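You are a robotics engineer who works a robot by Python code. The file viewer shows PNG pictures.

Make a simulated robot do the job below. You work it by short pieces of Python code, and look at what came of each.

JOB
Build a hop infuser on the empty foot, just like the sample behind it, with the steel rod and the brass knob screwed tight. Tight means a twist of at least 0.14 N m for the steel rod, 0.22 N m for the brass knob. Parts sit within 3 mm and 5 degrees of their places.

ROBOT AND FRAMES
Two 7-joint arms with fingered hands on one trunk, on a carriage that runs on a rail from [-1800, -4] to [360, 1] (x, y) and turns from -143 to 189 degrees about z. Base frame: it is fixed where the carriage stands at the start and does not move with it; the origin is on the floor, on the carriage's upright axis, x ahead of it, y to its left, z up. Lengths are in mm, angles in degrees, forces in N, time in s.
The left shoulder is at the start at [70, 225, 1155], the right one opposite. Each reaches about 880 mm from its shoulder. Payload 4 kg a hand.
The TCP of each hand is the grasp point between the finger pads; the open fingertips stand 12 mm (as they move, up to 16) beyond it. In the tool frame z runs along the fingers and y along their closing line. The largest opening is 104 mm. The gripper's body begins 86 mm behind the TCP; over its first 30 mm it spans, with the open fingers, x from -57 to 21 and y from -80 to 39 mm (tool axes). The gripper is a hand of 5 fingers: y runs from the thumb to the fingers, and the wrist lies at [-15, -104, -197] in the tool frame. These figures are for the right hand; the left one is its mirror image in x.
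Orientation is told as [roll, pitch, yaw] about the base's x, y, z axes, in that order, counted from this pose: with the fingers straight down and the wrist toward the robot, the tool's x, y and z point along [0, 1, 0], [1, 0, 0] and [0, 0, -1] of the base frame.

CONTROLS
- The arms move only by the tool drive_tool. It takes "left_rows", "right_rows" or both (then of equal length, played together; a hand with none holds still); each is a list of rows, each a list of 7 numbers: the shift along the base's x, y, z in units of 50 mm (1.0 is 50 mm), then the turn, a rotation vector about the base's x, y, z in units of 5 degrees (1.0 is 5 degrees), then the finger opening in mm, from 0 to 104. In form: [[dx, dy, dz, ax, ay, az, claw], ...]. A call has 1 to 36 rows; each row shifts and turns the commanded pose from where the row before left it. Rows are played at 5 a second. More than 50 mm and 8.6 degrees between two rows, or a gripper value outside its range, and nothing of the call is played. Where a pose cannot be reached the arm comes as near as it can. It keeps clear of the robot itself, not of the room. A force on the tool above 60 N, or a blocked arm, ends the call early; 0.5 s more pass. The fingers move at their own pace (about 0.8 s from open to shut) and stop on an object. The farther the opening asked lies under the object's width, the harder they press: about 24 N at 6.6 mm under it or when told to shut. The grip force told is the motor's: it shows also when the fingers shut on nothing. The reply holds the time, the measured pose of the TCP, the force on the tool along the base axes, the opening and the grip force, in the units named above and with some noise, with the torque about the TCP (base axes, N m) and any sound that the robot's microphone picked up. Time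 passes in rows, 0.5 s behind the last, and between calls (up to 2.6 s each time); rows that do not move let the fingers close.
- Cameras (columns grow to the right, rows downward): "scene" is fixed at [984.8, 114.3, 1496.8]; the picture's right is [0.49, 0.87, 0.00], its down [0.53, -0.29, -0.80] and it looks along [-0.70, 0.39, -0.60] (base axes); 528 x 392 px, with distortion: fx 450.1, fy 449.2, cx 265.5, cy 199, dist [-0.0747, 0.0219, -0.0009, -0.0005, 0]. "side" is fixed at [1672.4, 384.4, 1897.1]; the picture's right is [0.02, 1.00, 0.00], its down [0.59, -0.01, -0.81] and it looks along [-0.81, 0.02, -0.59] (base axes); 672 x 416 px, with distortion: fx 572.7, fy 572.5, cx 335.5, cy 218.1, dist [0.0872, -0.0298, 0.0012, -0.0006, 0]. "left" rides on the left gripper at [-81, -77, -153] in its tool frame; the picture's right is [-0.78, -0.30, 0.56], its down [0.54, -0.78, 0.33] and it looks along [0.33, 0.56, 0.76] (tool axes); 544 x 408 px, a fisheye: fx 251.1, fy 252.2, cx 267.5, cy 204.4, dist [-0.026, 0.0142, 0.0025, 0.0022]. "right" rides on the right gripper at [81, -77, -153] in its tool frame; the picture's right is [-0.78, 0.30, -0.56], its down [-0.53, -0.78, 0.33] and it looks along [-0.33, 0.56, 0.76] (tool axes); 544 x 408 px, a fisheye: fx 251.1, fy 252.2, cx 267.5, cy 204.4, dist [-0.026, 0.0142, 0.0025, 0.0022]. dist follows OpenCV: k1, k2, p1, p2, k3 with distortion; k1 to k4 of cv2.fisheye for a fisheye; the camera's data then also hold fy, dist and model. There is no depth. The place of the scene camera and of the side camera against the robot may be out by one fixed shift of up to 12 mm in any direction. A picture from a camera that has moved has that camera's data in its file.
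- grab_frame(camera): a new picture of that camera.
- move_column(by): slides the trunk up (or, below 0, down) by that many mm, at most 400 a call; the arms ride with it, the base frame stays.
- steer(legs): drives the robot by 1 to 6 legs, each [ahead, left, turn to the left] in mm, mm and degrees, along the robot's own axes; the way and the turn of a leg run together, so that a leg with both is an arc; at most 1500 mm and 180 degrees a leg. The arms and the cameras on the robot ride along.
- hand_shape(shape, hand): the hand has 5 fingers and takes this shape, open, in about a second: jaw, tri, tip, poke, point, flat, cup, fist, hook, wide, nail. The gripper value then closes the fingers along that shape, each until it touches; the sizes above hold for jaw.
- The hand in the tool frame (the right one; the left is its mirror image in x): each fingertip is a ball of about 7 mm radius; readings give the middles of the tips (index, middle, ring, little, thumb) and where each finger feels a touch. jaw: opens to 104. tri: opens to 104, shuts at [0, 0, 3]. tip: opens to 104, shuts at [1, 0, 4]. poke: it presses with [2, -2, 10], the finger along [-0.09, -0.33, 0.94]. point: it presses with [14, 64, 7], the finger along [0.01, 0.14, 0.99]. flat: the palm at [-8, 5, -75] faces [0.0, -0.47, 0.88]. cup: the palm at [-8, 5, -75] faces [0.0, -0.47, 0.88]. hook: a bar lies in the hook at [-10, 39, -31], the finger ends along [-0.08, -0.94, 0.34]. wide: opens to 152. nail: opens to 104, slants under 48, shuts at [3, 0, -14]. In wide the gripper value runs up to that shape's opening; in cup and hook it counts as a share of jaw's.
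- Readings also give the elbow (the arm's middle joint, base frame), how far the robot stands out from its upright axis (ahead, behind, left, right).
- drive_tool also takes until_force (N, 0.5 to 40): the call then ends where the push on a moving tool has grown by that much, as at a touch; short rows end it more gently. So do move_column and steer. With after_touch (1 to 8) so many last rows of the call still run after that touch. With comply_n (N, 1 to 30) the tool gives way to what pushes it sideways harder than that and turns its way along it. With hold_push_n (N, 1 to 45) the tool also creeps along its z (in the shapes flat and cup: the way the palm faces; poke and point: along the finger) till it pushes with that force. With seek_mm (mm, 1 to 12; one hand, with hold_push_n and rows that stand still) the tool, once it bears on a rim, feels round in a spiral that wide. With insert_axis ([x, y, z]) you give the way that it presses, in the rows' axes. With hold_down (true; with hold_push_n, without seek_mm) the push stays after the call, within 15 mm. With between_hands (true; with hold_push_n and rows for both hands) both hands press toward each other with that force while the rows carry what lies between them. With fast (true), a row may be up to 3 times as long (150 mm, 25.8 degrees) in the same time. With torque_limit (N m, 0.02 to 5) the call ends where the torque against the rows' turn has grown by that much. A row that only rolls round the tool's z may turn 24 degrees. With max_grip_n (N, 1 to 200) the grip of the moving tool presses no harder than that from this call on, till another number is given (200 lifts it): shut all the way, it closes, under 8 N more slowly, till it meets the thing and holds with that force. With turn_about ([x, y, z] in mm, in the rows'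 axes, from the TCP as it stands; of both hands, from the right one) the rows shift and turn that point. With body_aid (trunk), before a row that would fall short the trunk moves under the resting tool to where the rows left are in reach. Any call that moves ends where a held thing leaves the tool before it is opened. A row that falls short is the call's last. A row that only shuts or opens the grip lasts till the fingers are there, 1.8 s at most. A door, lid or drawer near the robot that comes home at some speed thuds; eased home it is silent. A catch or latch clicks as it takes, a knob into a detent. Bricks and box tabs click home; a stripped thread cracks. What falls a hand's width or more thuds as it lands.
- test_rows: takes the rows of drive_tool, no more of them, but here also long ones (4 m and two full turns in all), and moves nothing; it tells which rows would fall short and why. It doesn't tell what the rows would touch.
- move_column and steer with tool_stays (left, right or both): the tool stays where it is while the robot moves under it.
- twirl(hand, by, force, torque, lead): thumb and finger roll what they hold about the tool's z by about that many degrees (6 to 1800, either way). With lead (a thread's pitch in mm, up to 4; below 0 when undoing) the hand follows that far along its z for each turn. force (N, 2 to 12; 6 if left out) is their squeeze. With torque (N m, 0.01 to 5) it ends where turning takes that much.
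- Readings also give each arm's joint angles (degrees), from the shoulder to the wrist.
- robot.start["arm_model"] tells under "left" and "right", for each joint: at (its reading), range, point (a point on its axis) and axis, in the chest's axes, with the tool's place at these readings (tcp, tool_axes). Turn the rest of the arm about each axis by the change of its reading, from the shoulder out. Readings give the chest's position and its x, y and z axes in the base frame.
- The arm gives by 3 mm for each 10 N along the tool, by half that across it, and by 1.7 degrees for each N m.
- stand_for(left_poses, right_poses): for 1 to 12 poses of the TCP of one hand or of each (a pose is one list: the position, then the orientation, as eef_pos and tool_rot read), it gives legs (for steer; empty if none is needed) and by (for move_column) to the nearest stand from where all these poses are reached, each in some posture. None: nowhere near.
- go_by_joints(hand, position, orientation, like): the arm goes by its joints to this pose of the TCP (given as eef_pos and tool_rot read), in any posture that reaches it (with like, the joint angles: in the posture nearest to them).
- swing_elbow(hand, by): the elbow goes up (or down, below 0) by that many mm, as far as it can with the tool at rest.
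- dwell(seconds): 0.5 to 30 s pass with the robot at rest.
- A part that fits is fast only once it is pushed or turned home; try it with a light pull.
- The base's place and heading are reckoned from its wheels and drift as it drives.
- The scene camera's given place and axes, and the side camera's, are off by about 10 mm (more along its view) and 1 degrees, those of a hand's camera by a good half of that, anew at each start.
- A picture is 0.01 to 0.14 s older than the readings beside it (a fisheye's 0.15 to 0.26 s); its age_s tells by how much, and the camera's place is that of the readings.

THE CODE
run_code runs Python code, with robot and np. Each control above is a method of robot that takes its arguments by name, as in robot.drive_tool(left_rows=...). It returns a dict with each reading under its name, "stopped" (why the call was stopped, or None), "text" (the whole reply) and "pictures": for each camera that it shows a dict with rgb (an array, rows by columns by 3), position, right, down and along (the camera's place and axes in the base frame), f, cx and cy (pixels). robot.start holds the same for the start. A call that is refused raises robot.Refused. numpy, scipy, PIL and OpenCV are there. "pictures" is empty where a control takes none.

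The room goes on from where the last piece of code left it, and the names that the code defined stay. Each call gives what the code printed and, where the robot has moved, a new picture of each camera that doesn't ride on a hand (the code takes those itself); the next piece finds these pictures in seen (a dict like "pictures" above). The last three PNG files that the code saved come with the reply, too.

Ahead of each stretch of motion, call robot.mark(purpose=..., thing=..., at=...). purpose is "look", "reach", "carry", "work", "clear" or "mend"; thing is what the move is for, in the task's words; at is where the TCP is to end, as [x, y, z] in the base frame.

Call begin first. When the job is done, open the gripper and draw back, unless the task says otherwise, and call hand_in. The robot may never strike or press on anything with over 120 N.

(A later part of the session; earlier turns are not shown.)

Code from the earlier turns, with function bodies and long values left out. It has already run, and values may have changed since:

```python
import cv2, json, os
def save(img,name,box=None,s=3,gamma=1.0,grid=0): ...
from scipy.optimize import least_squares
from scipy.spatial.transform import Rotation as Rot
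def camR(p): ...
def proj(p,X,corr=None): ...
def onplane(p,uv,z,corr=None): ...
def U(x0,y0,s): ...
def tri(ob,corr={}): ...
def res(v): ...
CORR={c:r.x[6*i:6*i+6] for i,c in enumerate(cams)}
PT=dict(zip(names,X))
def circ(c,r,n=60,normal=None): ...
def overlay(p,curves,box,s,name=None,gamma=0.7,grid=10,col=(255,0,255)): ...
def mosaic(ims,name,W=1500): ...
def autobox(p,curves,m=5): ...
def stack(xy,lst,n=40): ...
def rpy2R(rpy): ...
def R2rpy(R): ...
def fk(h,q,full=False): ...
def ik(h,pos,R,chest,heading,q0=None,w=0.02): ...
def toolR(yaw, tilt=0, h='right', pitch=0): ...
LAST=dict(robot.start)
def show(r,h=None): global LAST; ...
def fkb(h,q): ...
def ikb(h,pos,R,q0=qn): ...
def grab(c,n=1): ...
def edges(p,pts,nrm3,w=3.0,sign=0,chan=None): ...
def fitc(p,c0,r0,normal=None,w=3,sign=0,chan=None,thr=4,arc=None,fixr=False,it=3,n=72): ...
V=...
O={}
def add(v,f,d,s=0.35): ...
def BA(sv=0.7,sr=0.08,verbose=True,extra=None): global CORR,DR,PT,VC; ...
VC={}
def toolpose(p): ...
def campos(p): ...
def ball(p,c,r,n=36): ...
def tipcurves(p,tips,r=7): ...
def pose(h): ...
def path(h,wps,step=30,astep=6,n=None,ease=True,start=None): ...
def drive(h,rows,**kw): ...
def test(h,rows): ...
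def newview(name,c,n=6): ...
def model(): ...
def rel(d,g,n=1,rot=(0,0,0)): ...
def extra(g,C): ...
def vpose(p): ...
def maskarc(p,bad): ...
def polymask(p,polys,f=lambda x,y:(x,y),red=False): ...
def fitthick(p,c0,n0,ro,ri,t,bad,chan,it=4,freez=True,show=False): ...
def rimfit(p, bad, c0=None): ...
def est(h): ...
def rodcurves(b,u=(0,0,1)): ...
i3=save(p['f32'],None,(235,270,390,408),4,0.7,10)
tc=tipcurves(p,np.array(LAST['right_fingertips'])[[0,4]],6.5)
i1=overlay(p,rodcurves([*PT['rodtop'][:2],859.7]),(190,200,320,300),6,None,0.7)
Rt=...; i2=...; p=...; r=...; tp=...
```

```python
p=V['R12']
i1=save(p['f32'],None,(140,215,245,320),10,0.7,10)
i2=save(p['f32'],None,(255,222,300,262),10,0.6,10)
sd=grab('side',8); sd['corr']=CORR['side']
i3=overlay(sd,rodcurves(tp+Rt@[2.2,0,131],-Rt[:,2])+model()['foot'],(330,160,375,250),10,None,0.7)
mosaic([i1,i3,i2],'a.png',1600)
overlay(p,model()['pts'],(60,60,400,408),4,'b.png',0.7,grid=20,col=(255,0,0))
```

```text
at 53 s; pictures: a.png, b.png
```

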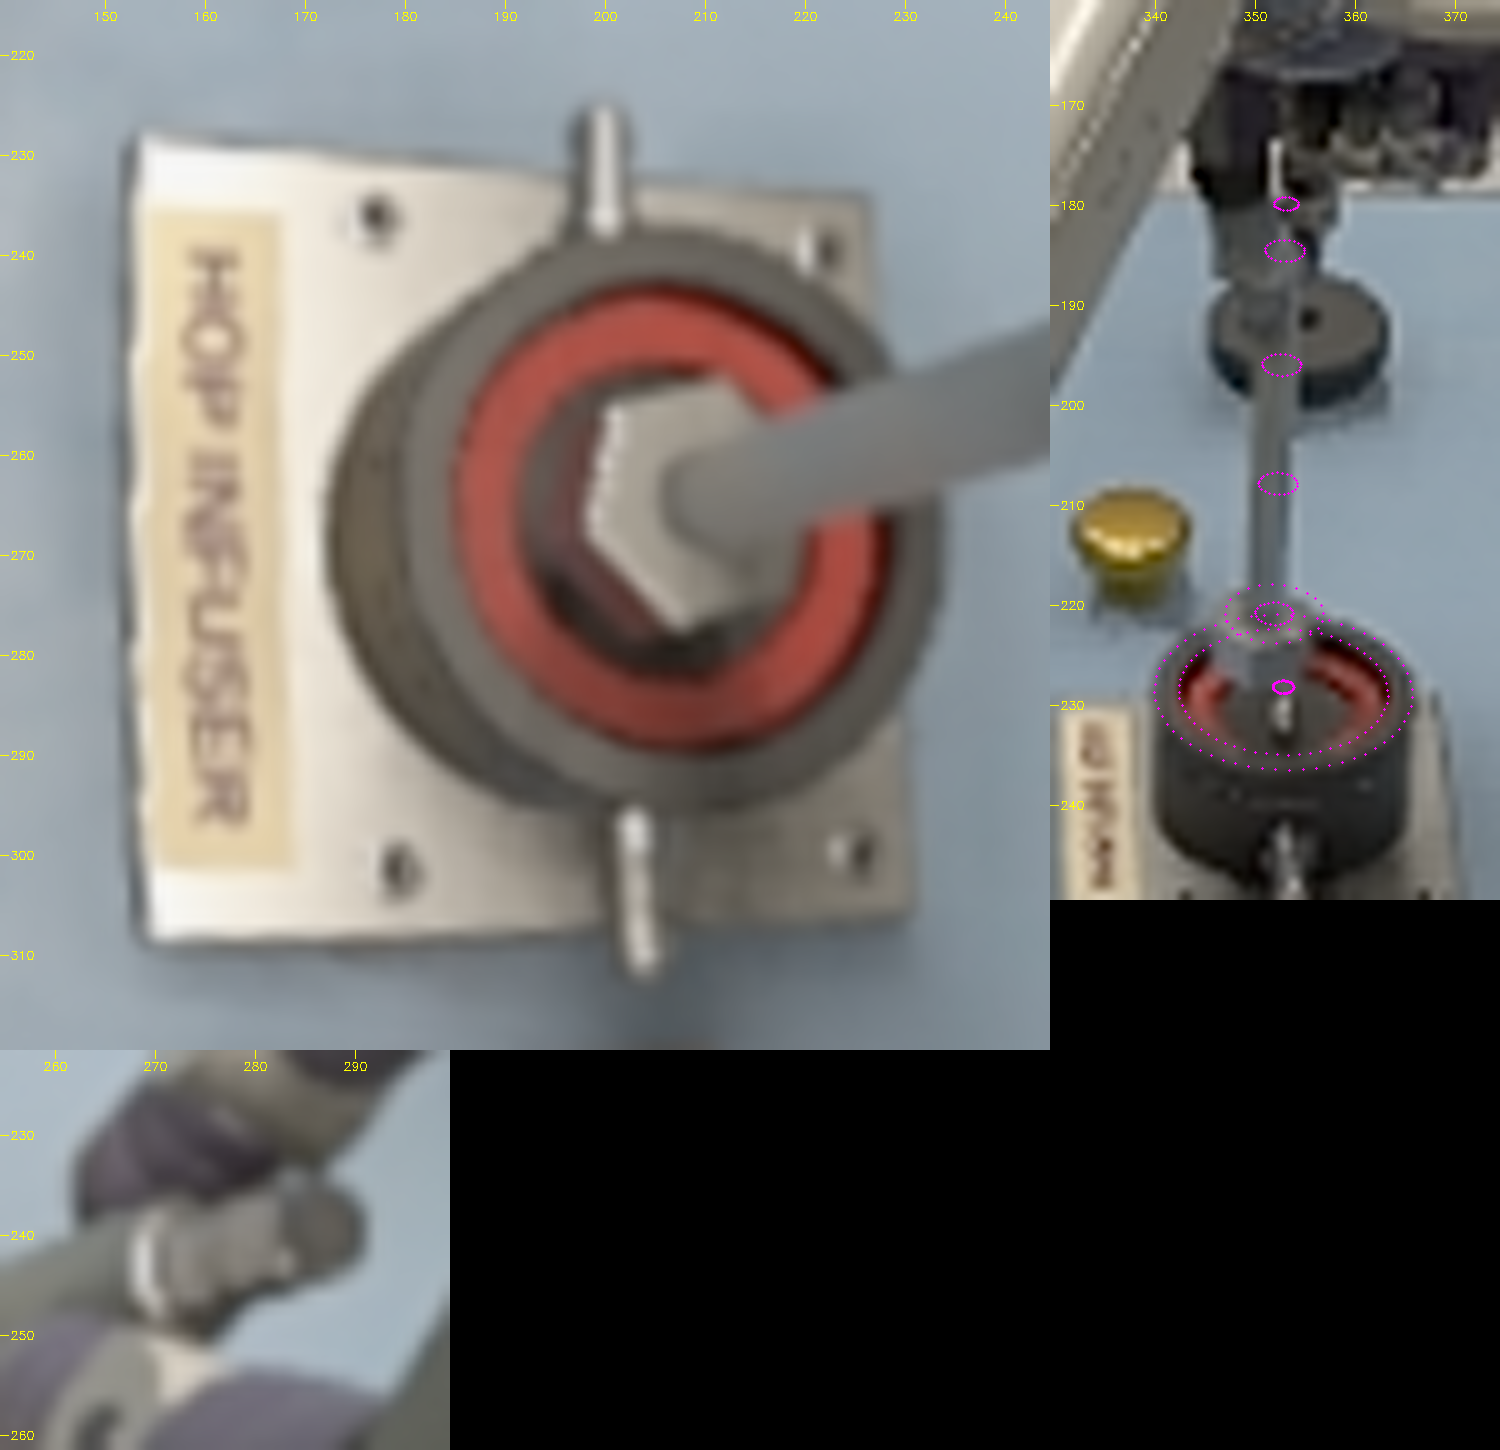

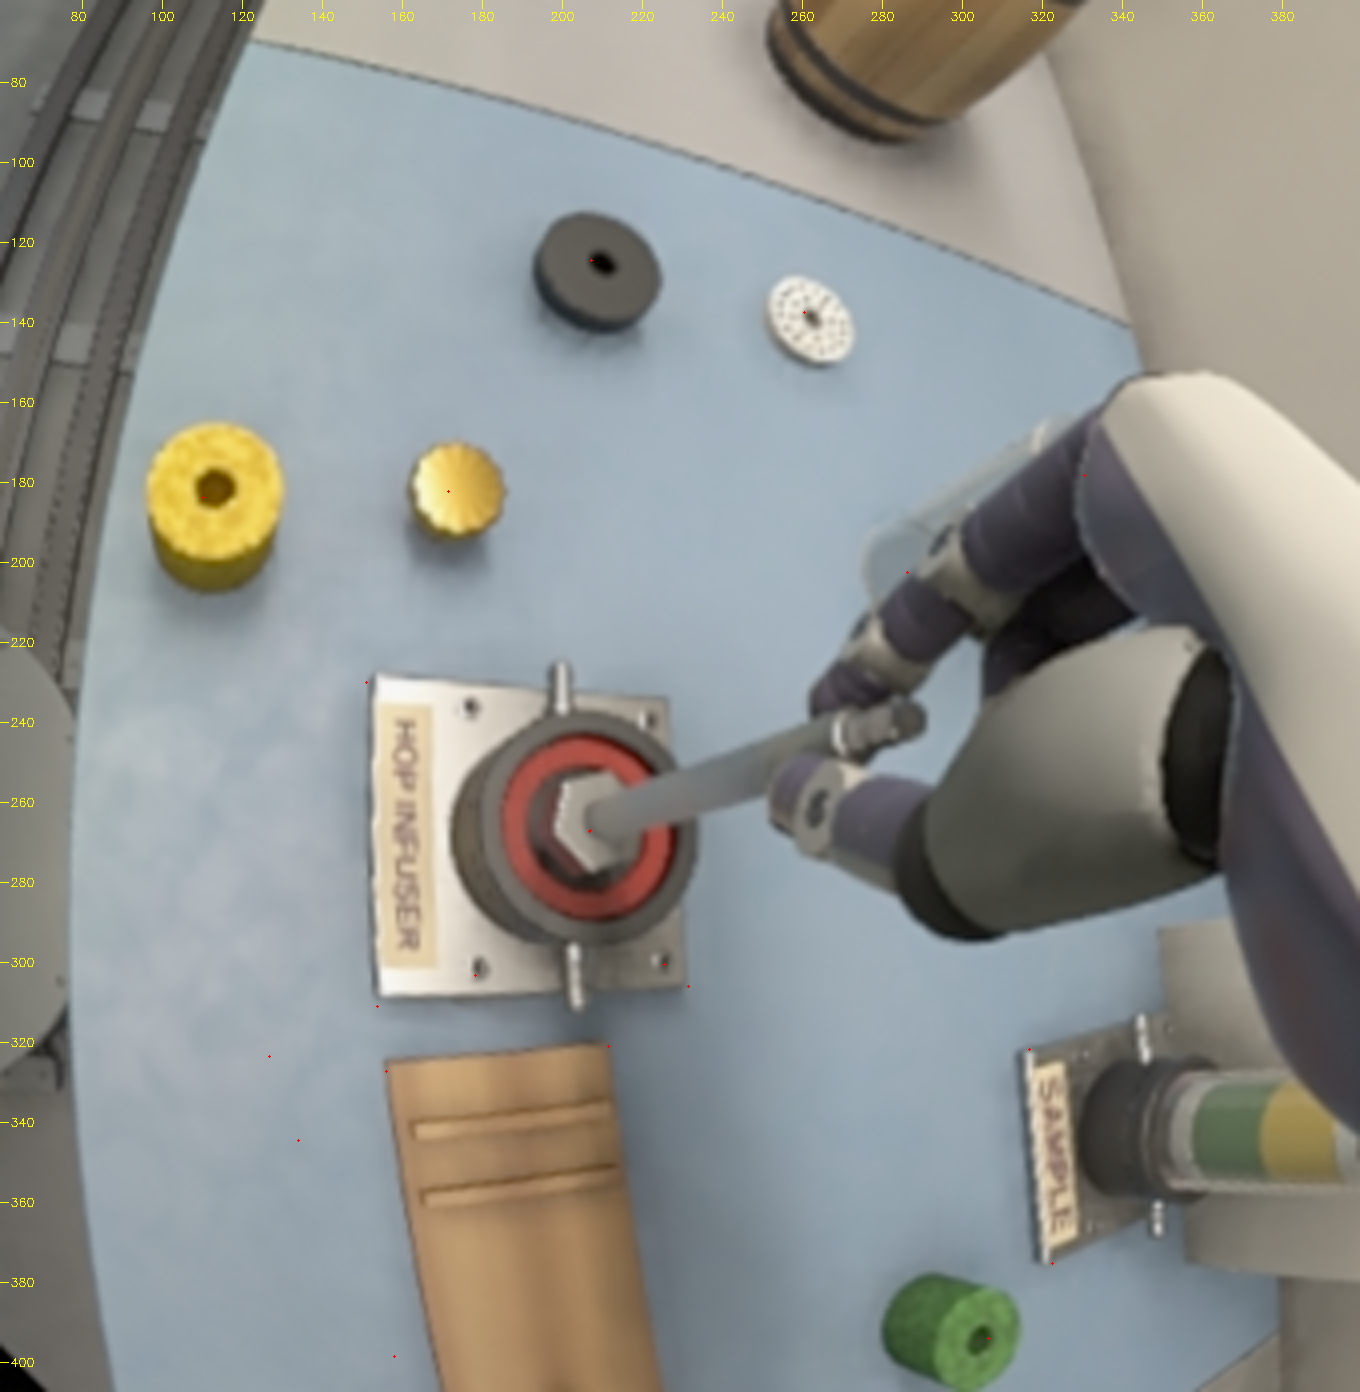

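```python
ua=U(140,215,10); ub=U(60,60,4)
add('R12',ua,dict(pl1=(138,131),pl2=(149,941),pl3=(913,914),sc2=(398,869),sc3=(857,851)),0.3)
add('R12',ub,dict(yellow=(215,488),cap=(602,263),sieveB=(812,317),knob=(457,488),b1=(385,1060),b2=(607,1042),green=(980,1339),spl1=(1022,1051),spl2=(1043,1263)),0.35)
p=V['R12']
def pnp(p,obs,free=(0,1,2,3,4,5),sv=3,sr=0.3,ff=False):
    ks=list(obs); X=np.array([PT[k] for k in ks]); uv=np.array([obs[k] for k in ks]); f0,fy0=p['f'],p['fy']
    def mk(x):
        q=dict(p); q['position']=p['pos0']+x[:3]; R=Rot.from_rotvec(np.radians(x[3:6])).as_matrix()@p['R0']; q['right'],q['down'],q['along']=R.T
        q['f']=f0*(1+x[6]); q['fy']=fy0*(1+x[6]); q['corr']=CORR[p['cam']]; return q
    s=least_squares(lambda x:np.r_[((proj(mk(x),X)-uv)/0.35).ravel(),x[:3]/sv,x[3:6]/sr,x[6]/(0.05 if ff else 1e-6)],np.zeros(7),loss='soft_l1')
    q=mk(s.x); e=proj(q,X)-uv
    print('pnp',s.x[:6],'f %.4f'%s.x[6],'rms %.2f'%np.sqrt((e**2).mean()),[(k,np.round(a,1).tolist()) for k,a in zip(ks,e) if np.abs(a).max()>0.6]); return q
ob={k[0]:O[k][0] for k in O if k[1]=='R12'}
pnp(p,ob,sv=10,sr=1); pnp(p,ob,sv=10,sr=1,ff=True)
print({k:v for k,v in p.items() if k not in('rgb','f32')})
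for v in ['R2','R3','R8','R10','R11']:
    print(v); pnp(V[v],{k[0]:O[k][0] for k in O if k[1]==v},sv=10,sr=1,ff=True)
```

```text
pnp [ 2.83 -3.57  1.93  0.36 -0.18  0.91] f -0.0000 rms 0.33 [('pl1', [-0.3, 0.6]), ('pl3', [0.5, -0.7]), ('sc2', [-0.7, 0.0])]
pnp [ 2.54 -2.73  1.01  0.33 -0.16  0.92] f -0.0031 rms 0.33 [('pl1', [-0.3, 0.6]), ('pl3', [0.5, -0.7]), ('sc2', [-0.7, 0.0])]
{'position': array([ 389.2,  349.9, 1206.6]), 'right': array([0.11, 0.83, 0.55]), 'down': array([ 0.94,  0.1 , -0.33]), 'along': array([-0.33,  0.55, -0.76]), 'f': 251.1, 'cx': 267.5, 'cy': 204.4, 'fy': 252.2, 'dist': array([-0.03,  0.01,  0.  ,  0.  ]), 'model': 'fisheye', 'age_s': 0.183, 'cam': 'right', 'sd': array([0., 0., 0.]), 'corr': array([-2.65,  1.75, -1.2 , -0.37, -0.11, -0.13]), 'tR': array([[-0.47, -0.88, -0.  ],
       [-0.88,  0.47, -0.  ],
       [ 0.  , -0.  , -1.  ]]), 'tp': array([ 359.32,  457.  , 1053.19]), 'pos0': array([ 389.2,  349.9, 1206.6]), 'R0': array([[ 0.11,  0.94, -0.33],
       [ 0.83,  0.1 ,  0.55],
       [ 0.55, -0.33, -0.76]])}
R2
pnp [ 4.81  0.27  3.17 -0.22  0.24  0.05] f 0.0084 rms 0.30 [('sc3', [0.8, 0.5])]
R3
pnp [ 1.45 -2.35 -0.21  0.21  0.12 -0.24] f 0.0061 rms 0.43 [('b3', [1.4, 0.1]), ('hextop', [-0.9, 0.5])]
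R8
pnp [-0.66 -0.24  0.26 -0.06 -0.03  0.19] f 0.0012 rms 0.30 [('pl1', [-0.3, 0.7]), ('hextop', [0.1, -1.2])]
R10
pnp [ 0.56  0.28 -0.13  0.1  -0.09  0.12] f 0.0003 rms 0.26 [('spl1', [0.3, 0.6])]
R11
pnp [-0.35  1.95  1.86 -0.17  0.04 -0.01] f -0.0015 rms 0.20 []
at 53 s; pictures: none, as the robot has not moved
```

```python
rim=fitc(p,PT['footrim'],29.8,sign=0,chan=[0,0.5,0.5],w=3,thr=1.5,n=120,fixr=True,arc=maskarc(p,polymask(p,[[(780,410),(1050,310),(1050,470),(800,520)]],ua)))
ob['footrim']=rim['uv']
q=pnp(p,ob,sv=4,sr=0.6)
tp,Rt=vpose(q); print('true tcp',tp,R2rpy(Rt))
hexv=np.array([ua(*v) for v in [(609,405),(724,371),(583,534),(680,632)]]); hexk=[1,2,0,5]
topuv=np.array(U(255,222,10)(322,176))
def hexpts(b,u,spin,z,R=14.6):
    B=circ([0,0,0],1,4,u)[:2]; a=np.radians(spin-60*np.arange(6)); return b+u*z+R*(np.cos(a)[:,None]*B[0]+np.sin(a)[:,None]*B[1])
def rodfit(q,hexv,hexk,topuv,grip,spin0):
    tp,Rt=vpose(q); g=tp+Rt@np.array(grip)
    def mk(x):
        u=np.array([x[3],x[4],1]); u/=np.linalg.norm(u); return x[:3],u
    def f(x):
        b,u=mk(x); d=g-b; d=d-u*(d@u)
        return np.r_[((proj(q,hexpts(b,u,x[5],14.8,x[6])[hexk])-hexv)/0.3).ravel(),(proj(q,b+u*152.2)[0]-topuv)/0.3,d/0.6,((Rt.T@(b+u*152.2-tp))[2]+21.1)/0.8]
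    best=min((least_squares(f,np.r_[tp-[0,0,131],0,0,s0,14.5]) for s0 in spin0),key=lambda s:s.cost)
    b,u=mk(best.x); print('rod bottom',b,'axis',u,'tilt deg',np.degrees(u[:2]),'spin',best.x[5:],'cost %.1f'%best.cost,'top in tool',Rt.T@(b+u*152.2-tp),'bottom in tool',Rt.T@(b-tp))
    return b,u,best.x[5],best.x[6]
b,u,sp,hr=rodfit(q,hexv,hexk,topuv,[2.2,0,4],range(0,360,60))
print('stud',PT['stud'])
overlay(q,rodcurves(b,u)[:5]+[hexpts(b,u,sp,14.8,hr),hexpts(b,u,sp,0,hr)]+model()['foot'],(170,225,300,305),11,'a.png',0.7,col=(0,255,255))
```

```text
pnp [ 2.51 -2.85  2.36  0.24 -0.22  0.91] f -0.0000 rms 0.34 [('pl1', [-0.3, 0.7]), ('pl3', [0.4, -0.7]), ('sc2', [-0.8, 0.0])]
true tcp [ 360.73  454.32 1055.88] [ -0.04   0.1  152.69]
rod bottom [360.29 449.17 924.27] axis [-0.    0.02  1.  ] tilt deg [-0.13  1.29] spin [-973.47  -15.47] cost 1.0 top in tool [  1.88  -0.11 -20.55] bottom in tool [  4.86  -1.74 131.61]
stud [358.6  457.67 911.26]
at 53 s; pictures: a.png
```

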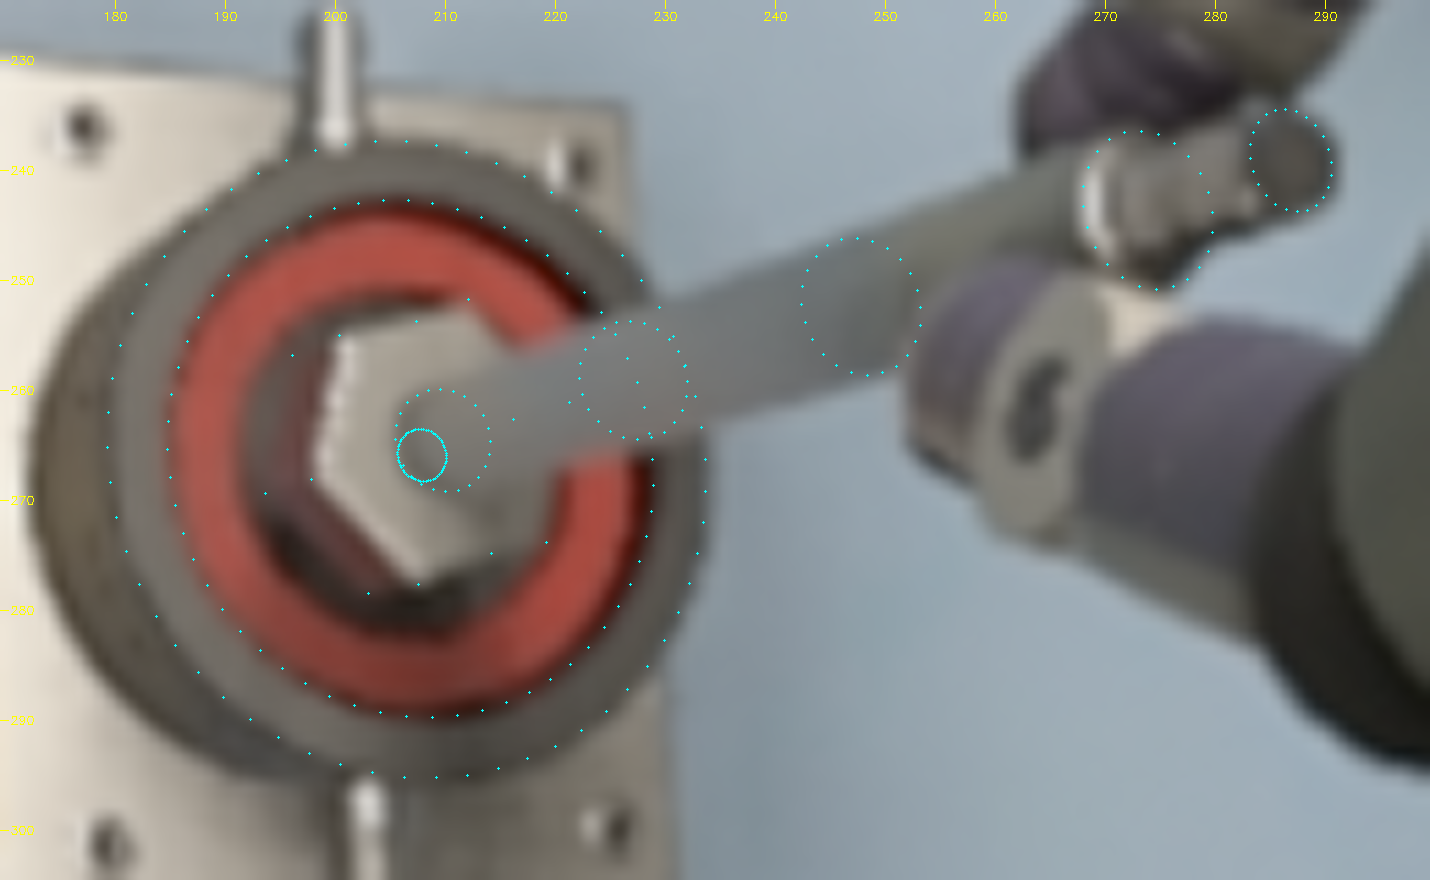

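```python
def gray(p): return np.clip(255*(p['f32'].mean(2)/255)**0.7,0,255).astype(np.uint8)
def track(pa,pb,uv,guess=None,win=11):
    a=np.array(uv,np.float32).reshape(-1,1,2); g=a.copy() if guess is None else np.array(guess,np.float32).reshape(-1,1,2)
    b,st,er=cv2.calcOpticalFlowPyrLK(gray(pa),gray(pb),a,g,winSize=(win,win),maxLevel=1,flags=cv2.OPTFLOW_USE_INITIAL_FLOW,criteria=(3,60,0.003))
    return b.reshape(-1,2).astype(float)
def retrack(pa,oba,pb,skip=('footrim',)):
    ks=[k for k in oba if k not in skip]; uv=np.array([oba[k] for k in ks]); X=np.array([PT[k] for k in ks])
    g=uv+proj(pb,X)-proj(dict(pa,position=pa['pos0'],right=pa['R0'][:,0],down=pa['R0'][:,1],along=pa['R0'][:,2]),X)
    return dict(zip(ks,track(pa,pb,uv,g)))
ob12=dict(ob); q12=q; hex12=hexv; top12=topuv
V.pop('R12'); p12=p
for k in [k for k in O if k[1]=='R12']: O.pop(k)
robot.mark(purpose='carry',thing='steel rod',at=[357.6,462.5,1043])
r=drive('right',rel([-1.7,5.5,-4],0,3,rot=(1.29,0.13,0))+rel([0,0,-5.5],0,3))
def view(c,n=6):
    p=grab(c,n); p['pos0']=np.array(p['position']); p['R0']=camR(p); return p
def rodlook():
    global p,q,b,u,ob
    p=view('right'); ob=retrack(p12,ob12,p); q=pnp(p,ob,sv=4,sr=0.6)
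    hv=track(p12,p,hex12,win=7); tu=track(p12,p,[top12])[0]; print('hex moved',(hv-hex12).ravel(),tu-top12)
    print('true tcp',vpose(q)[0],R2rpy(vpose(q)[1]))
    b,u,sp,hr=rodfit(q,hv,hexk,tu,[2.2,0,4],range(0,360,60))
    i1=overlay(q,rodcurves(b,u)[:5]+[hexpts(b,u,sp,14.8,hr),hexpts(b,u,sp,0,hr)]+model()['foot'],(170,225,300,305),8,None,0.7,col=(0,255,255))
    sd=grab('side',8)
    i2=overlay(sd,rodcurves(b,u)+model()['foot'],(335,170,372,245),10,None,0.7)
    mosaic([i1,i2],'a.png',1600)
rodlook()
```

```text
t 54.7 stopped: None
  right pos [358.7, 462.8, 1043.5] rot [-0.8, -0.3, 151.9] F [-0.1, 0.4, -1.0] T [0.02, 0.0, 0.0] w 5.8 gf 14.4 q [45.7, 33.5, -62.0, 114.1, 52.6, -66.4, 5.4]
   | right_touch: [[2.4, 5.4, 4.1], -, -, -, [2.7, -6.1, 3.0]]
   | right joints allow a turn about the tool's z of: [80.0, -190.0]
  cam-pose [ 356.17  462.92 1044.53] [ -0.78  -0.45 151.89] tips [[1.7, 9.8, 3.7], [2.3, -10.9, 2.6]]
pnp [ 1.13 -0.43  1.57  0.06 -0.24 -0.05] f -0.0000 rms 0.41 [('pl3', [-0.8, 0.0]), ('b1', [0.7, 0.2]), ('b2', [-1.4, 0.6])]
hex moved [ 0.24  0.34 -1.35  0.66  0.2   0.09  0.34  0.23] [-0.14 -0.25]
true tcp [ 358.02  462.67 1046.09] [ -0.94  -0.27 151.84]
rod bottom [357.93 459.38 914.31] axis [-0.01  0.01  1.  ] tilt deg [-0.37  0.47] spin [287.28  14.96] cost 9.4 top in tool [  1.95   0.07 -20.45] bottom in tool [  5.11  -2.09 131.7 ]
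at 55 s; pictures: scene, side, a.png
```

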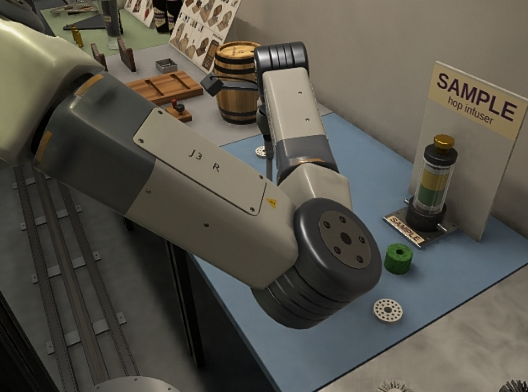

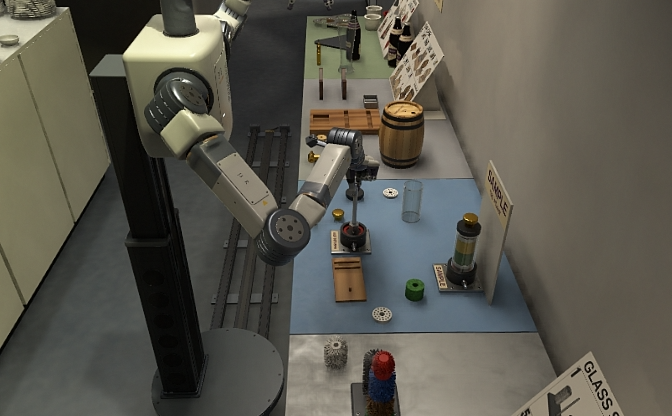

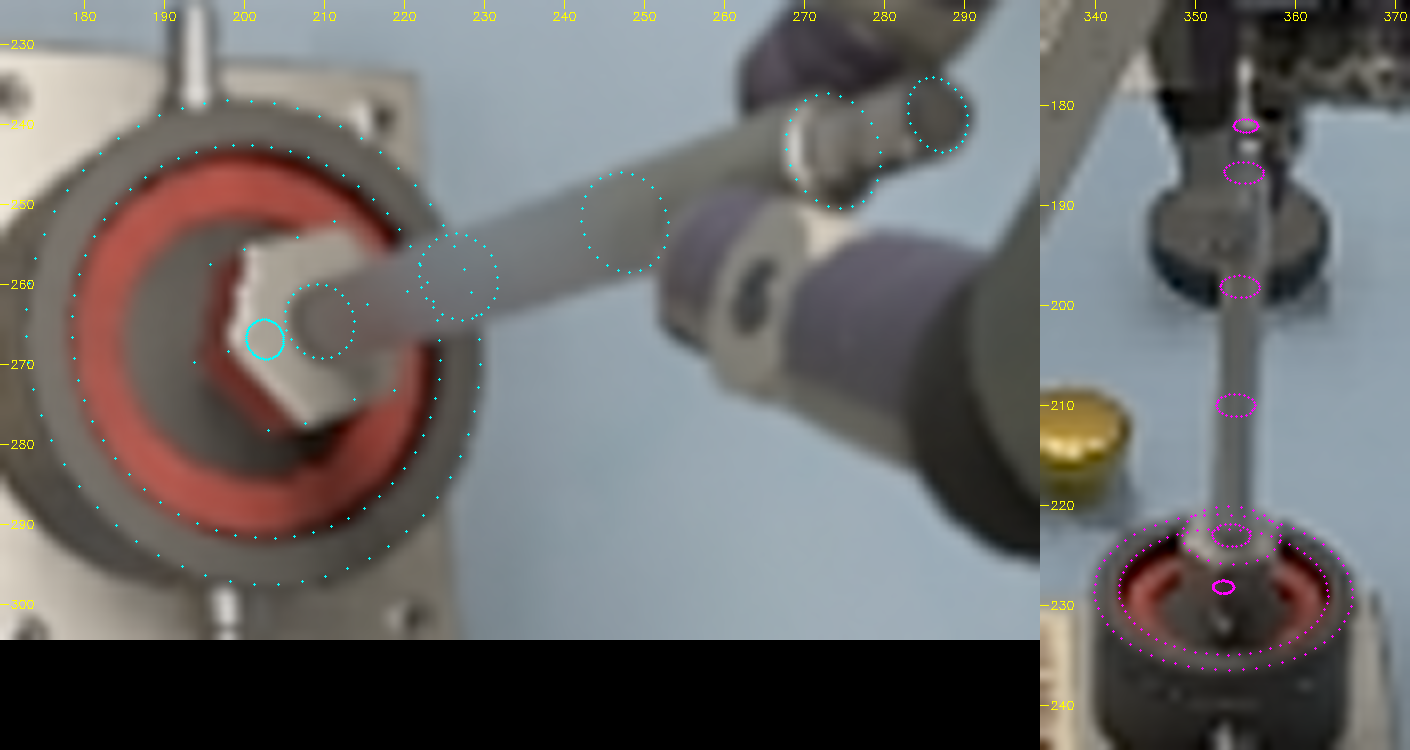

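```python
robot.mark(purpose='carry',thing='steel rod',at=[358.8,460.7,1042])
r=drive('right',rel([0.8,-2.0,-1.5],0,2))
hex12=hex12[[0,2,3]]; hexk=[1,0,5]
rodlook()
```

```text
t 55.5 stopped: None
  right pos [358.4, 460.0, 1044.5] rot [-0.8, -0.4, 151.9] F [-0.7, -0.7, -1.6] T [-0.01, -0.01, 0.02] w 5.6 gf 13.7 q [45.5, 33.8, -62.0, 114.5, 52.4, -66.3, 5.5]
   | right_touch: [[1.7, 6.5, 3.1], -, -, -, [2.6, -6.2, 2.5]]
   | right joints allow a turn about the tool's z of: [80.0, -190.0]
  cam-pose [ 356.84  460.94 1043.78] [ -0.69  -0.44 151.8 ] tips [[1.7, 9.8, 3.7], [2.3, -10.9, 2.6]]
pnp [ 0.57 -1.06  0.21  0.24 -0.24  0.01] f -0.0000 rms 0.57 [('pl1', [-0.2, 0.6]), ('b1', [1.0, 0.2]), ('b2', [-2.5, -0.3])]
hex moved [-0.28 -0.45 -0.47 -0.28 -0.55 -0.25] [-0.05 -0.06]
true tcp [ 358.02  460.5  1044.33] [ -1.01  -0.35 151.81]
rod bottom [357.5  457.45 912.61] axis [-0.    0.01  1.  ] tilt deg [-0.14  0.36] spin [284.38  15.56] cost 0.6 top in tool [  1.9   -0.07 -20.51] bottom in tool [  5.25  -1.78 131.64]
at 56 s; pictures: scene, side, a.png
```

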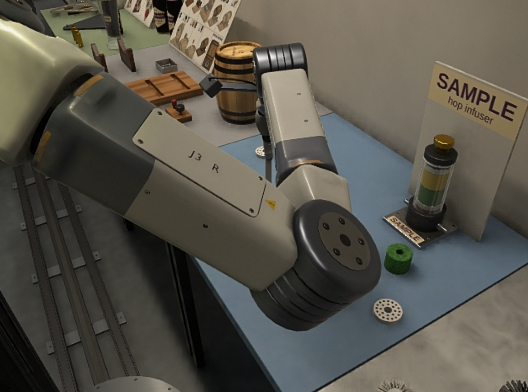

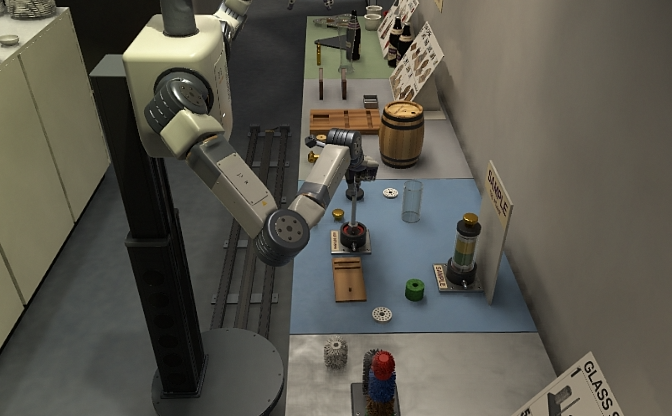

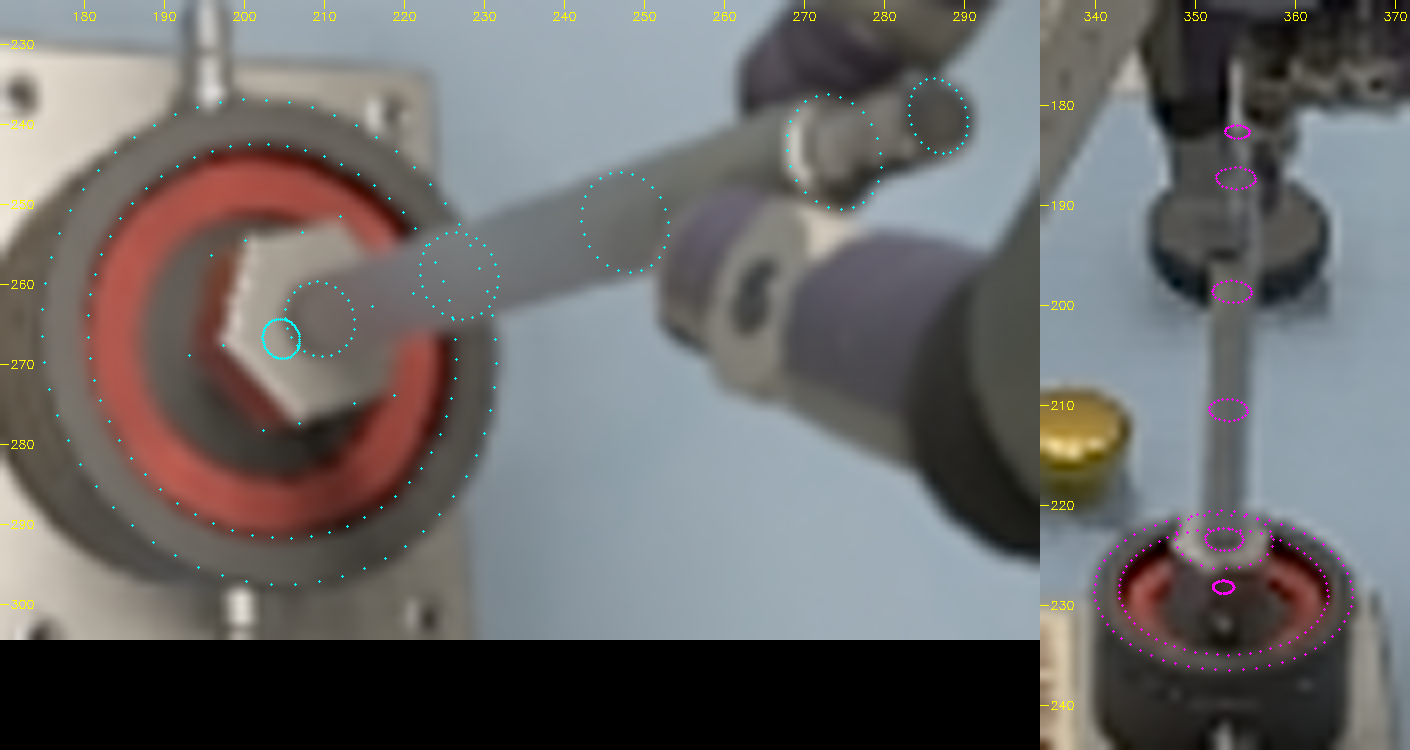

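```python
robot.mark(purpose='carry',thing='steel rod',at=[359,460.7,1038])
ob12.pop('b2',None)
r=drive('right',rel([0.9,0.1,-0.5],0,1)+rel([0,0,-12],0,12),until_force=3.5)
rodlook()
```

```text
t 56.9 stopped: stopped in row 5 (right hand): the force on the tool changed by as much as was asked; the commanded pose now lies on the row's line, as far along as the tool got
  right pos [360.6, 459.7, 1041.8] rot [-0.8, -0.4, 151.9] F [0.1, 0.2, 0.3] T [0.02, 0.03, -0.01] w 6.9 gf 14.2 q [45.3, 34.0, -62.0, 114.5, 52.4, -66.1, 5.4]
   | right_touch: [[0.8, 5.1, 3.5], -, -, -, [1.9, -6.3, 3.5]]
   | right joints allow a turn about the tool's z of: [90.0, -190.0]
   | stopped in row 5 (right hand): the force on the tool changed by as much as was asked; the commanded pose now lies on the row's line, as far along as the tool got
  cam-pose [ 359.11  461.05 1042.52] [ -0.79  -0.44 151.84] tips [[0.8, 8.4, 3.6], [1.5, -10.9, 3.4]]
pnp [-0.13 -1.35 -0.11  0.08 -0.22 -0.04] f -0.0000 rms 0.34 [('pl1', [-0.3, 0.7]), ('b1', [0.7, -0.0])]
hex moved [1.71 1.61 1.7  1.57 1.88 1.08] [1.32 0.93]
true tcp [ 359.65  459.93 1042.45] [ -0.96  -0.28 151.8 ]
rod bottom [361.17 458.93 911.39] axis [-0.01 -0.    1.  ] tilt deg [-0.64 -0.23] spin [285.75  15.24] cost 2.4 top in tool [  1.13  -0.51 -21.16] bottom in tool [  2.37  -2.45 131.02]
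at 57 s; pictures: scene, side, a.png
```

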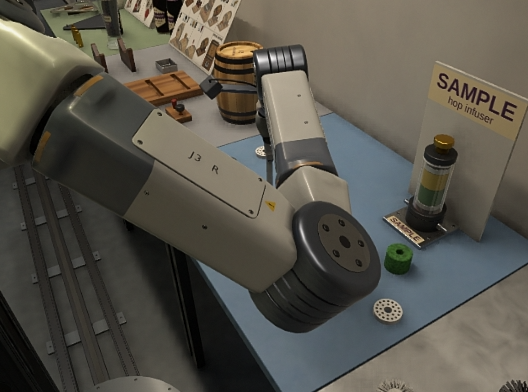

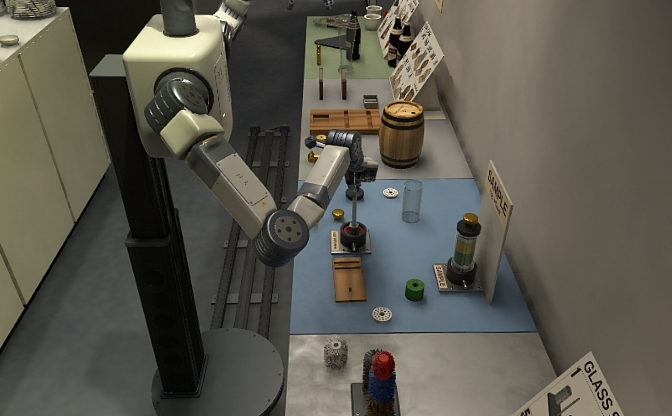

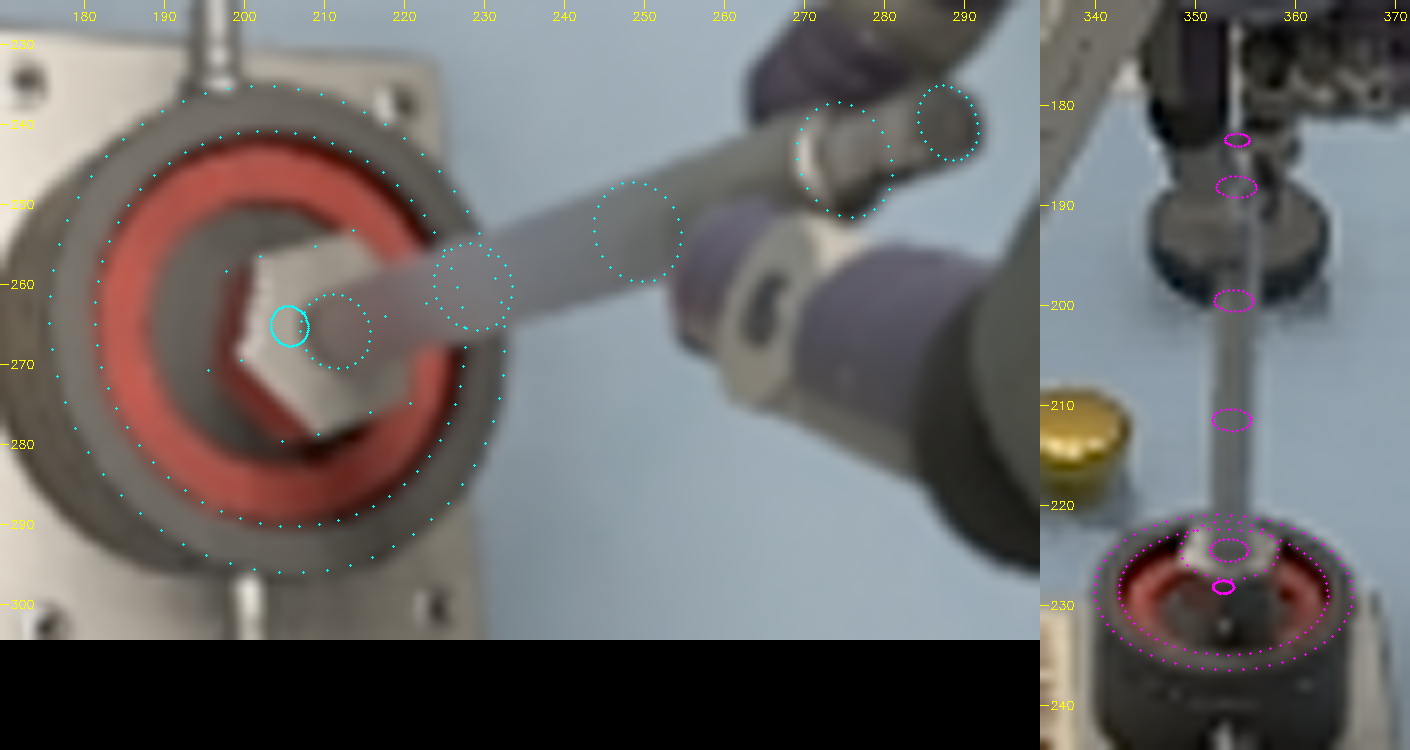

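```python
robot.mark(purpose='carry',thing='steel rod',at=[357.2,458.7,1043])
r=drive('right',rel([-0.3,-0.2,1.0],0,1)+rel([-2.0,-1.0,0],0,2))
def rodlook(grip=None):
    global p,q,b,u,ob
    p=view('right'); ob=retrack(p12,ob12,p); q=pnp(p,ob,sv=4,sr=0.6)
    hv=track(p12,p,hex12,win=7); tu=track(p12,p,[top12])[0]; print('hex moved',(hv-hex12).ravel(),tu-top12)
    print('true tcp',vpose(q)[0],R2rpy(vpose(q)[1]))
    t=np.array(LAST['right_fingertips'])[[0,4]].mean(0)+[0.2,0.5,0.8]
    b,u,sp,hr=rodfit(q,hv,hexk,tu,t,[285]); print('offset from stud',b-PT['stud'])
    i1=overlay(q,rodcurves(b,u)[:5]+[hexpts(b,u,sp,14.8,hr),hexpts(b,u,sp,0,hr)]+model()['foot'],(170,225,300,305),8,None,0.7,col=(0,255,255))
    sd=grab('side',8)
    i2=overlay(sd,rodcurves(b,u)+model()['foot'],(335,170,372,245),10,None,0.7)
    mosaic([i1,i2],'a.png',1600)
rodlook()
```

```text
t 57.9 stopped: None
  right pos [357.9, 459.6, 1042.5] rot [-0.8, -0.4, 151.9] F [-0.2, -0.5, 0.5] T [0.01, -0.04, -0.03] w 6.9 gf 14.0 q [45.2, 33.6, -62.1, 114.6, 52.0, -66.3, 5.7]
   | right_touch: [[1.6, 5.1, 3.7], -, -, -, [1.5, -6.0, 3.2]]
   | right joints allow a turn about the tool's z of: [80.0, -190.0]
  cam-pose [ 355.99  459.99 1041.12] [ -0.63  -0.38 151.87] tips [[0.8, 8.4, 3.6], [1.5, -10.9, 3.4]]
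pnp [ 0.96 -1.99  1.37  0.18 -0.26 -0.03] f -0.0000 rms 0.35 [('pl1', [-0.3, 0.8]), ('pl3', [0.0, -0.8]), ('spl2', [0.0, 0.7])]
hex moved [2.84 3.33 2.89 3.62 3.03 3.  ] [0.65 0.36]
true tcp [ 357.69  458.5  1042.7 ] [ -0.91  -0.23 151.84]
rod bottom [361.74 459.02 911.54] axis [-0.03 -0.02  1.  ] tilt deg [-1.72 -0.92] spin [285.27  15.39] cost 0.3 top in tool [  1.59  -0.36 -20.98] bottom in tool [ -0.28  -3.86 131.17]
offset from stud [3.14 1.35 0.27]
at 58 s; pictures: scene, side, a.png
```

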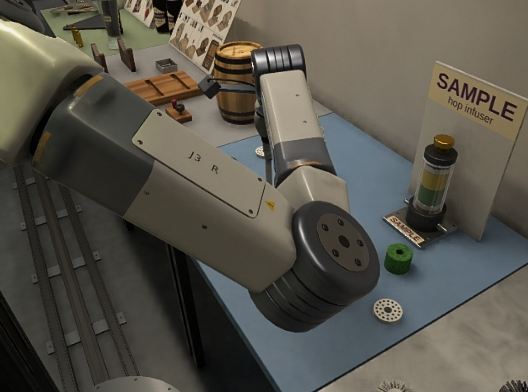

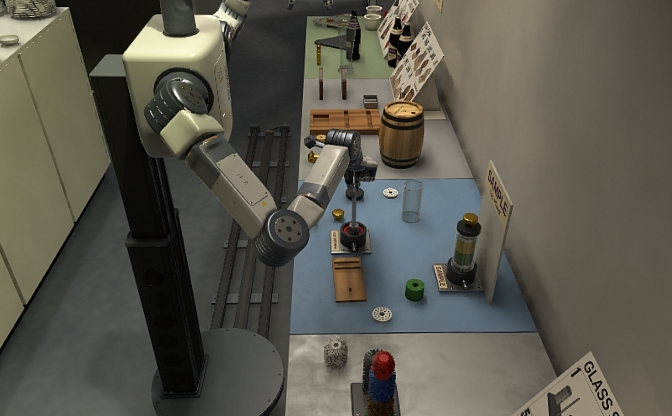

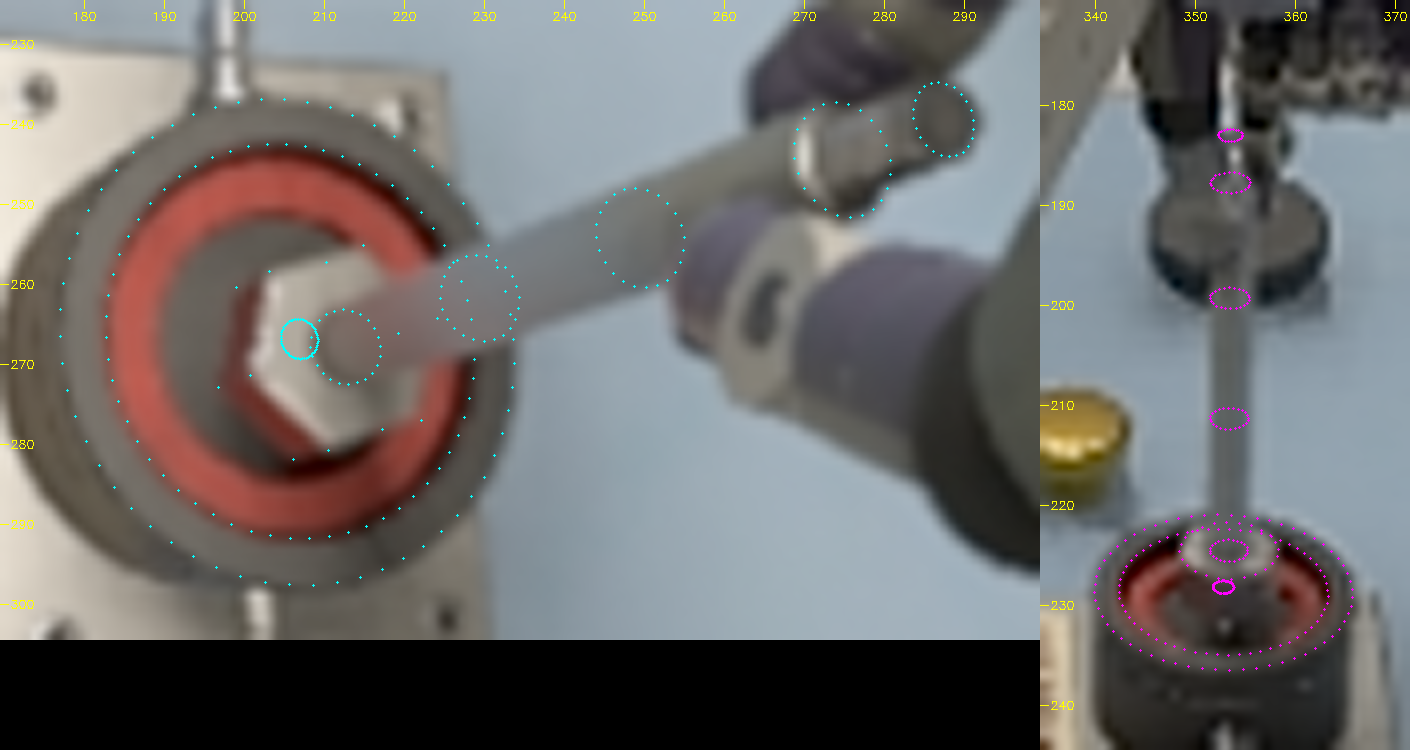

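```python
robot.mark(purpose='mend',thing='steel rod',at=[357.7,458.5,1045.5])
r=drive('right',rel([0,0,3],0,2))
rodlook()
```

```text
t 58.6 stopped: None
  right pos [357.6, 458.3, 1046.7] rot [-0.8, -0.2, 151.9] F [0.4, -0.2, -1.1] T [0.0, 0.0, 0.03] w 6.9 gf 14.2 q [45.5, 33.6, -62.0, 114.9, 52.3, -66.7, 5.9]
   | right_touch: [[0.8, 4.7, 4.6], -, -, -, [0.9, -5.9, 2.4]]
   | right joints allow a turn about the tool's z of: [80.0, -190.0]
  cam-pose [ 357.43  459.29 1044.68] [ -0.74  -0.38 151.81] tips [[0.8, 8.4, 3.6], [1.5, -10.9, 3.4]]
pnp [-0.76 -0.89  0.21  0.08 -0.22  0.03] f -0.0000 rms 0.30 [('spl2', [0.1, 0.6])]
hex moved [2.48 2.82 2.78 3.5  2.67 2.44] [0.73 0.63]
true tcp [ 357.2   458.59 1044.93] [ -0.91  -0.23 151.84]
rod bottom [360.61 458.7  913.71] axis [-0.02 -0.01  1.  ] tilt deg [-1.41 -0.73] spin [285.94  15.33] cost 1.4 top in tool [  1.44  -0.49 -20.95] bottom in tool [  0.39  -3.48 131.22]
offset from stud [2.01 1.03 2.45]
at 59 s; pictures: scene, side, a.png
```

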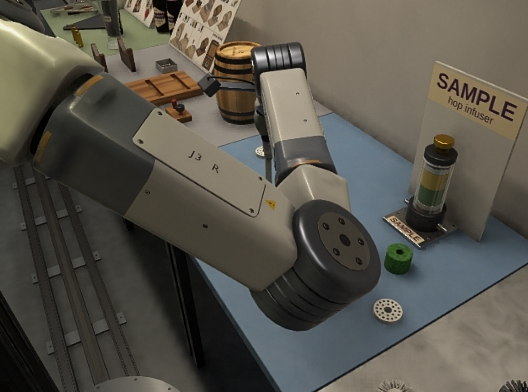

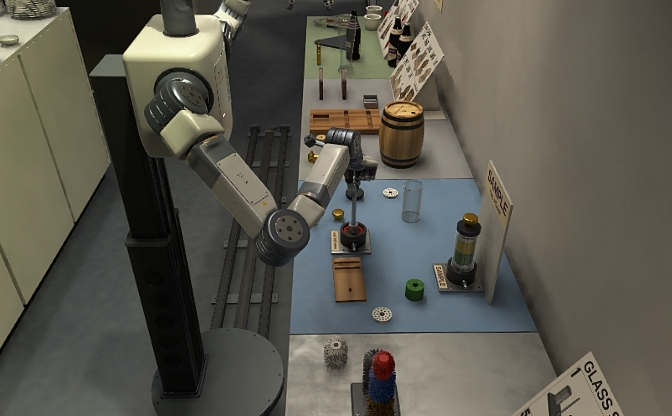

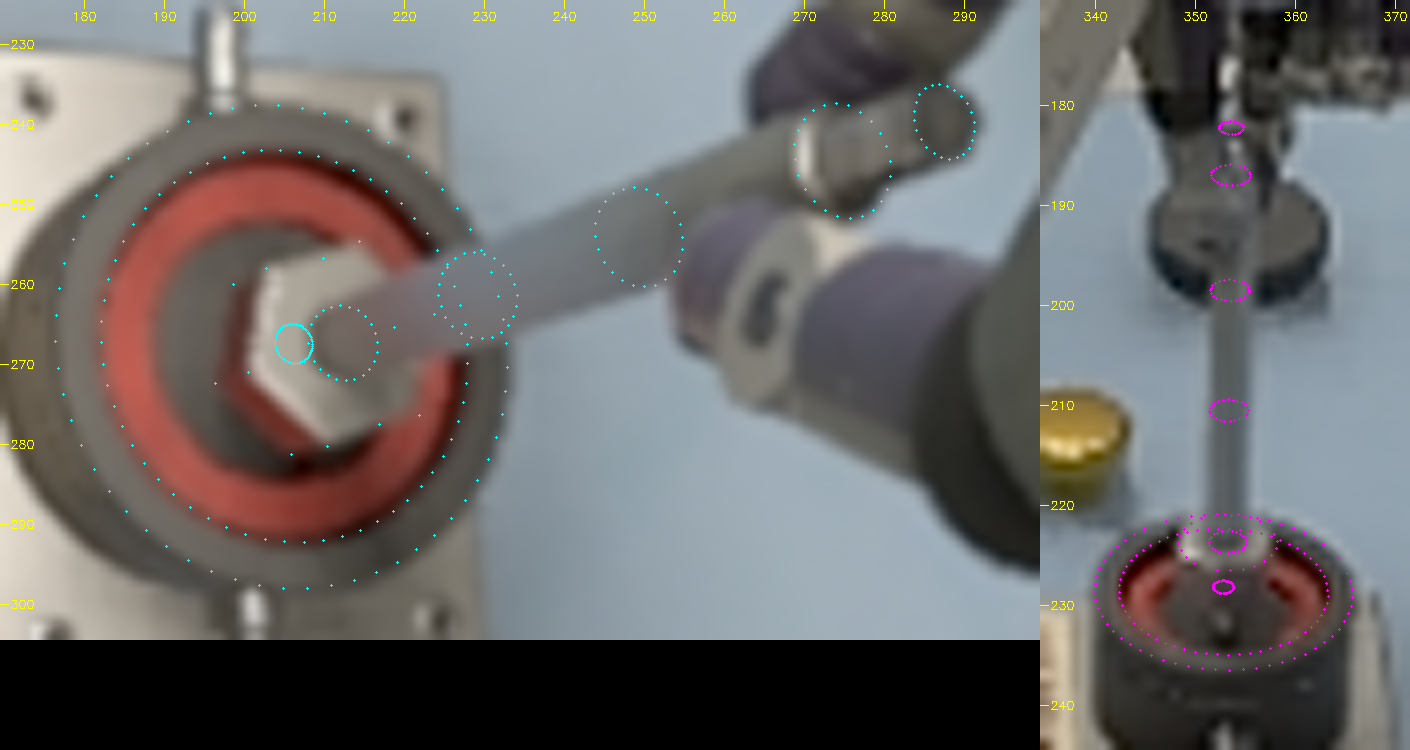

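```python
robot.mark(purpose='carry',thing='steel rod',at=[358.3,459.2,1044])
r=drive('right',rel([1.1,0.6,-1.0],0,2,rot=(-0.7,1.35,0)))
rodlook()
```

```text
t 59.5 stopped: None
  right pos [359.7, 459.8, 1044.2] rot [0.5, -1.5, 151.9] F [0.0, -0.9, -1.4] T [0.01, 0.01, 0.02] w 6.9 gf 14.1 q [44.8, 34.4, -61.2, 114.3, 53.9, -64.9, 4.7]
   | right_touch: [[0.9, 4.9, 3.2], -, -, -, [1.3, -6.0, 2.8]]
   | right joints allow a turn about the tool's z of: [80.0, -190.0]
  cam-pose [ 359.01  461.92 1044.48] [  0.52  -1.53 151.73] tips [[0.8, 8.4, 3.6], [1.5, -10.9, 3.4]]
pnp [-1.41 -2.26  0.14  0.17 -0.33  0.11] f -0.0000 rms 0.33 [('pl1', [-0.2, 0.6]), ('sc2', [-0.7, -0.2]), ('spl2', [0.2, 0.7])]
hex moved [1.47 2.59 1.85 2.43 2.09 1.99] [1.09 0.69]
true tcp [ 358.25  460.05 1044.76] [  0.21  -1.32 151.86]
rod bottom [357.45 457.83 913.56] axis [0.01 0.01 1.  ] tilt deg [0.4  0.31] spin [286.53  15.25] cost 0.3 top in tool [  1.19  -0.41 -21.  ] bottom in tool [  1.87  -3.36 131.17]
offset from stud [-1.14  0.15  2.29]
at 60 s; pictures: scene, side, a.png
```

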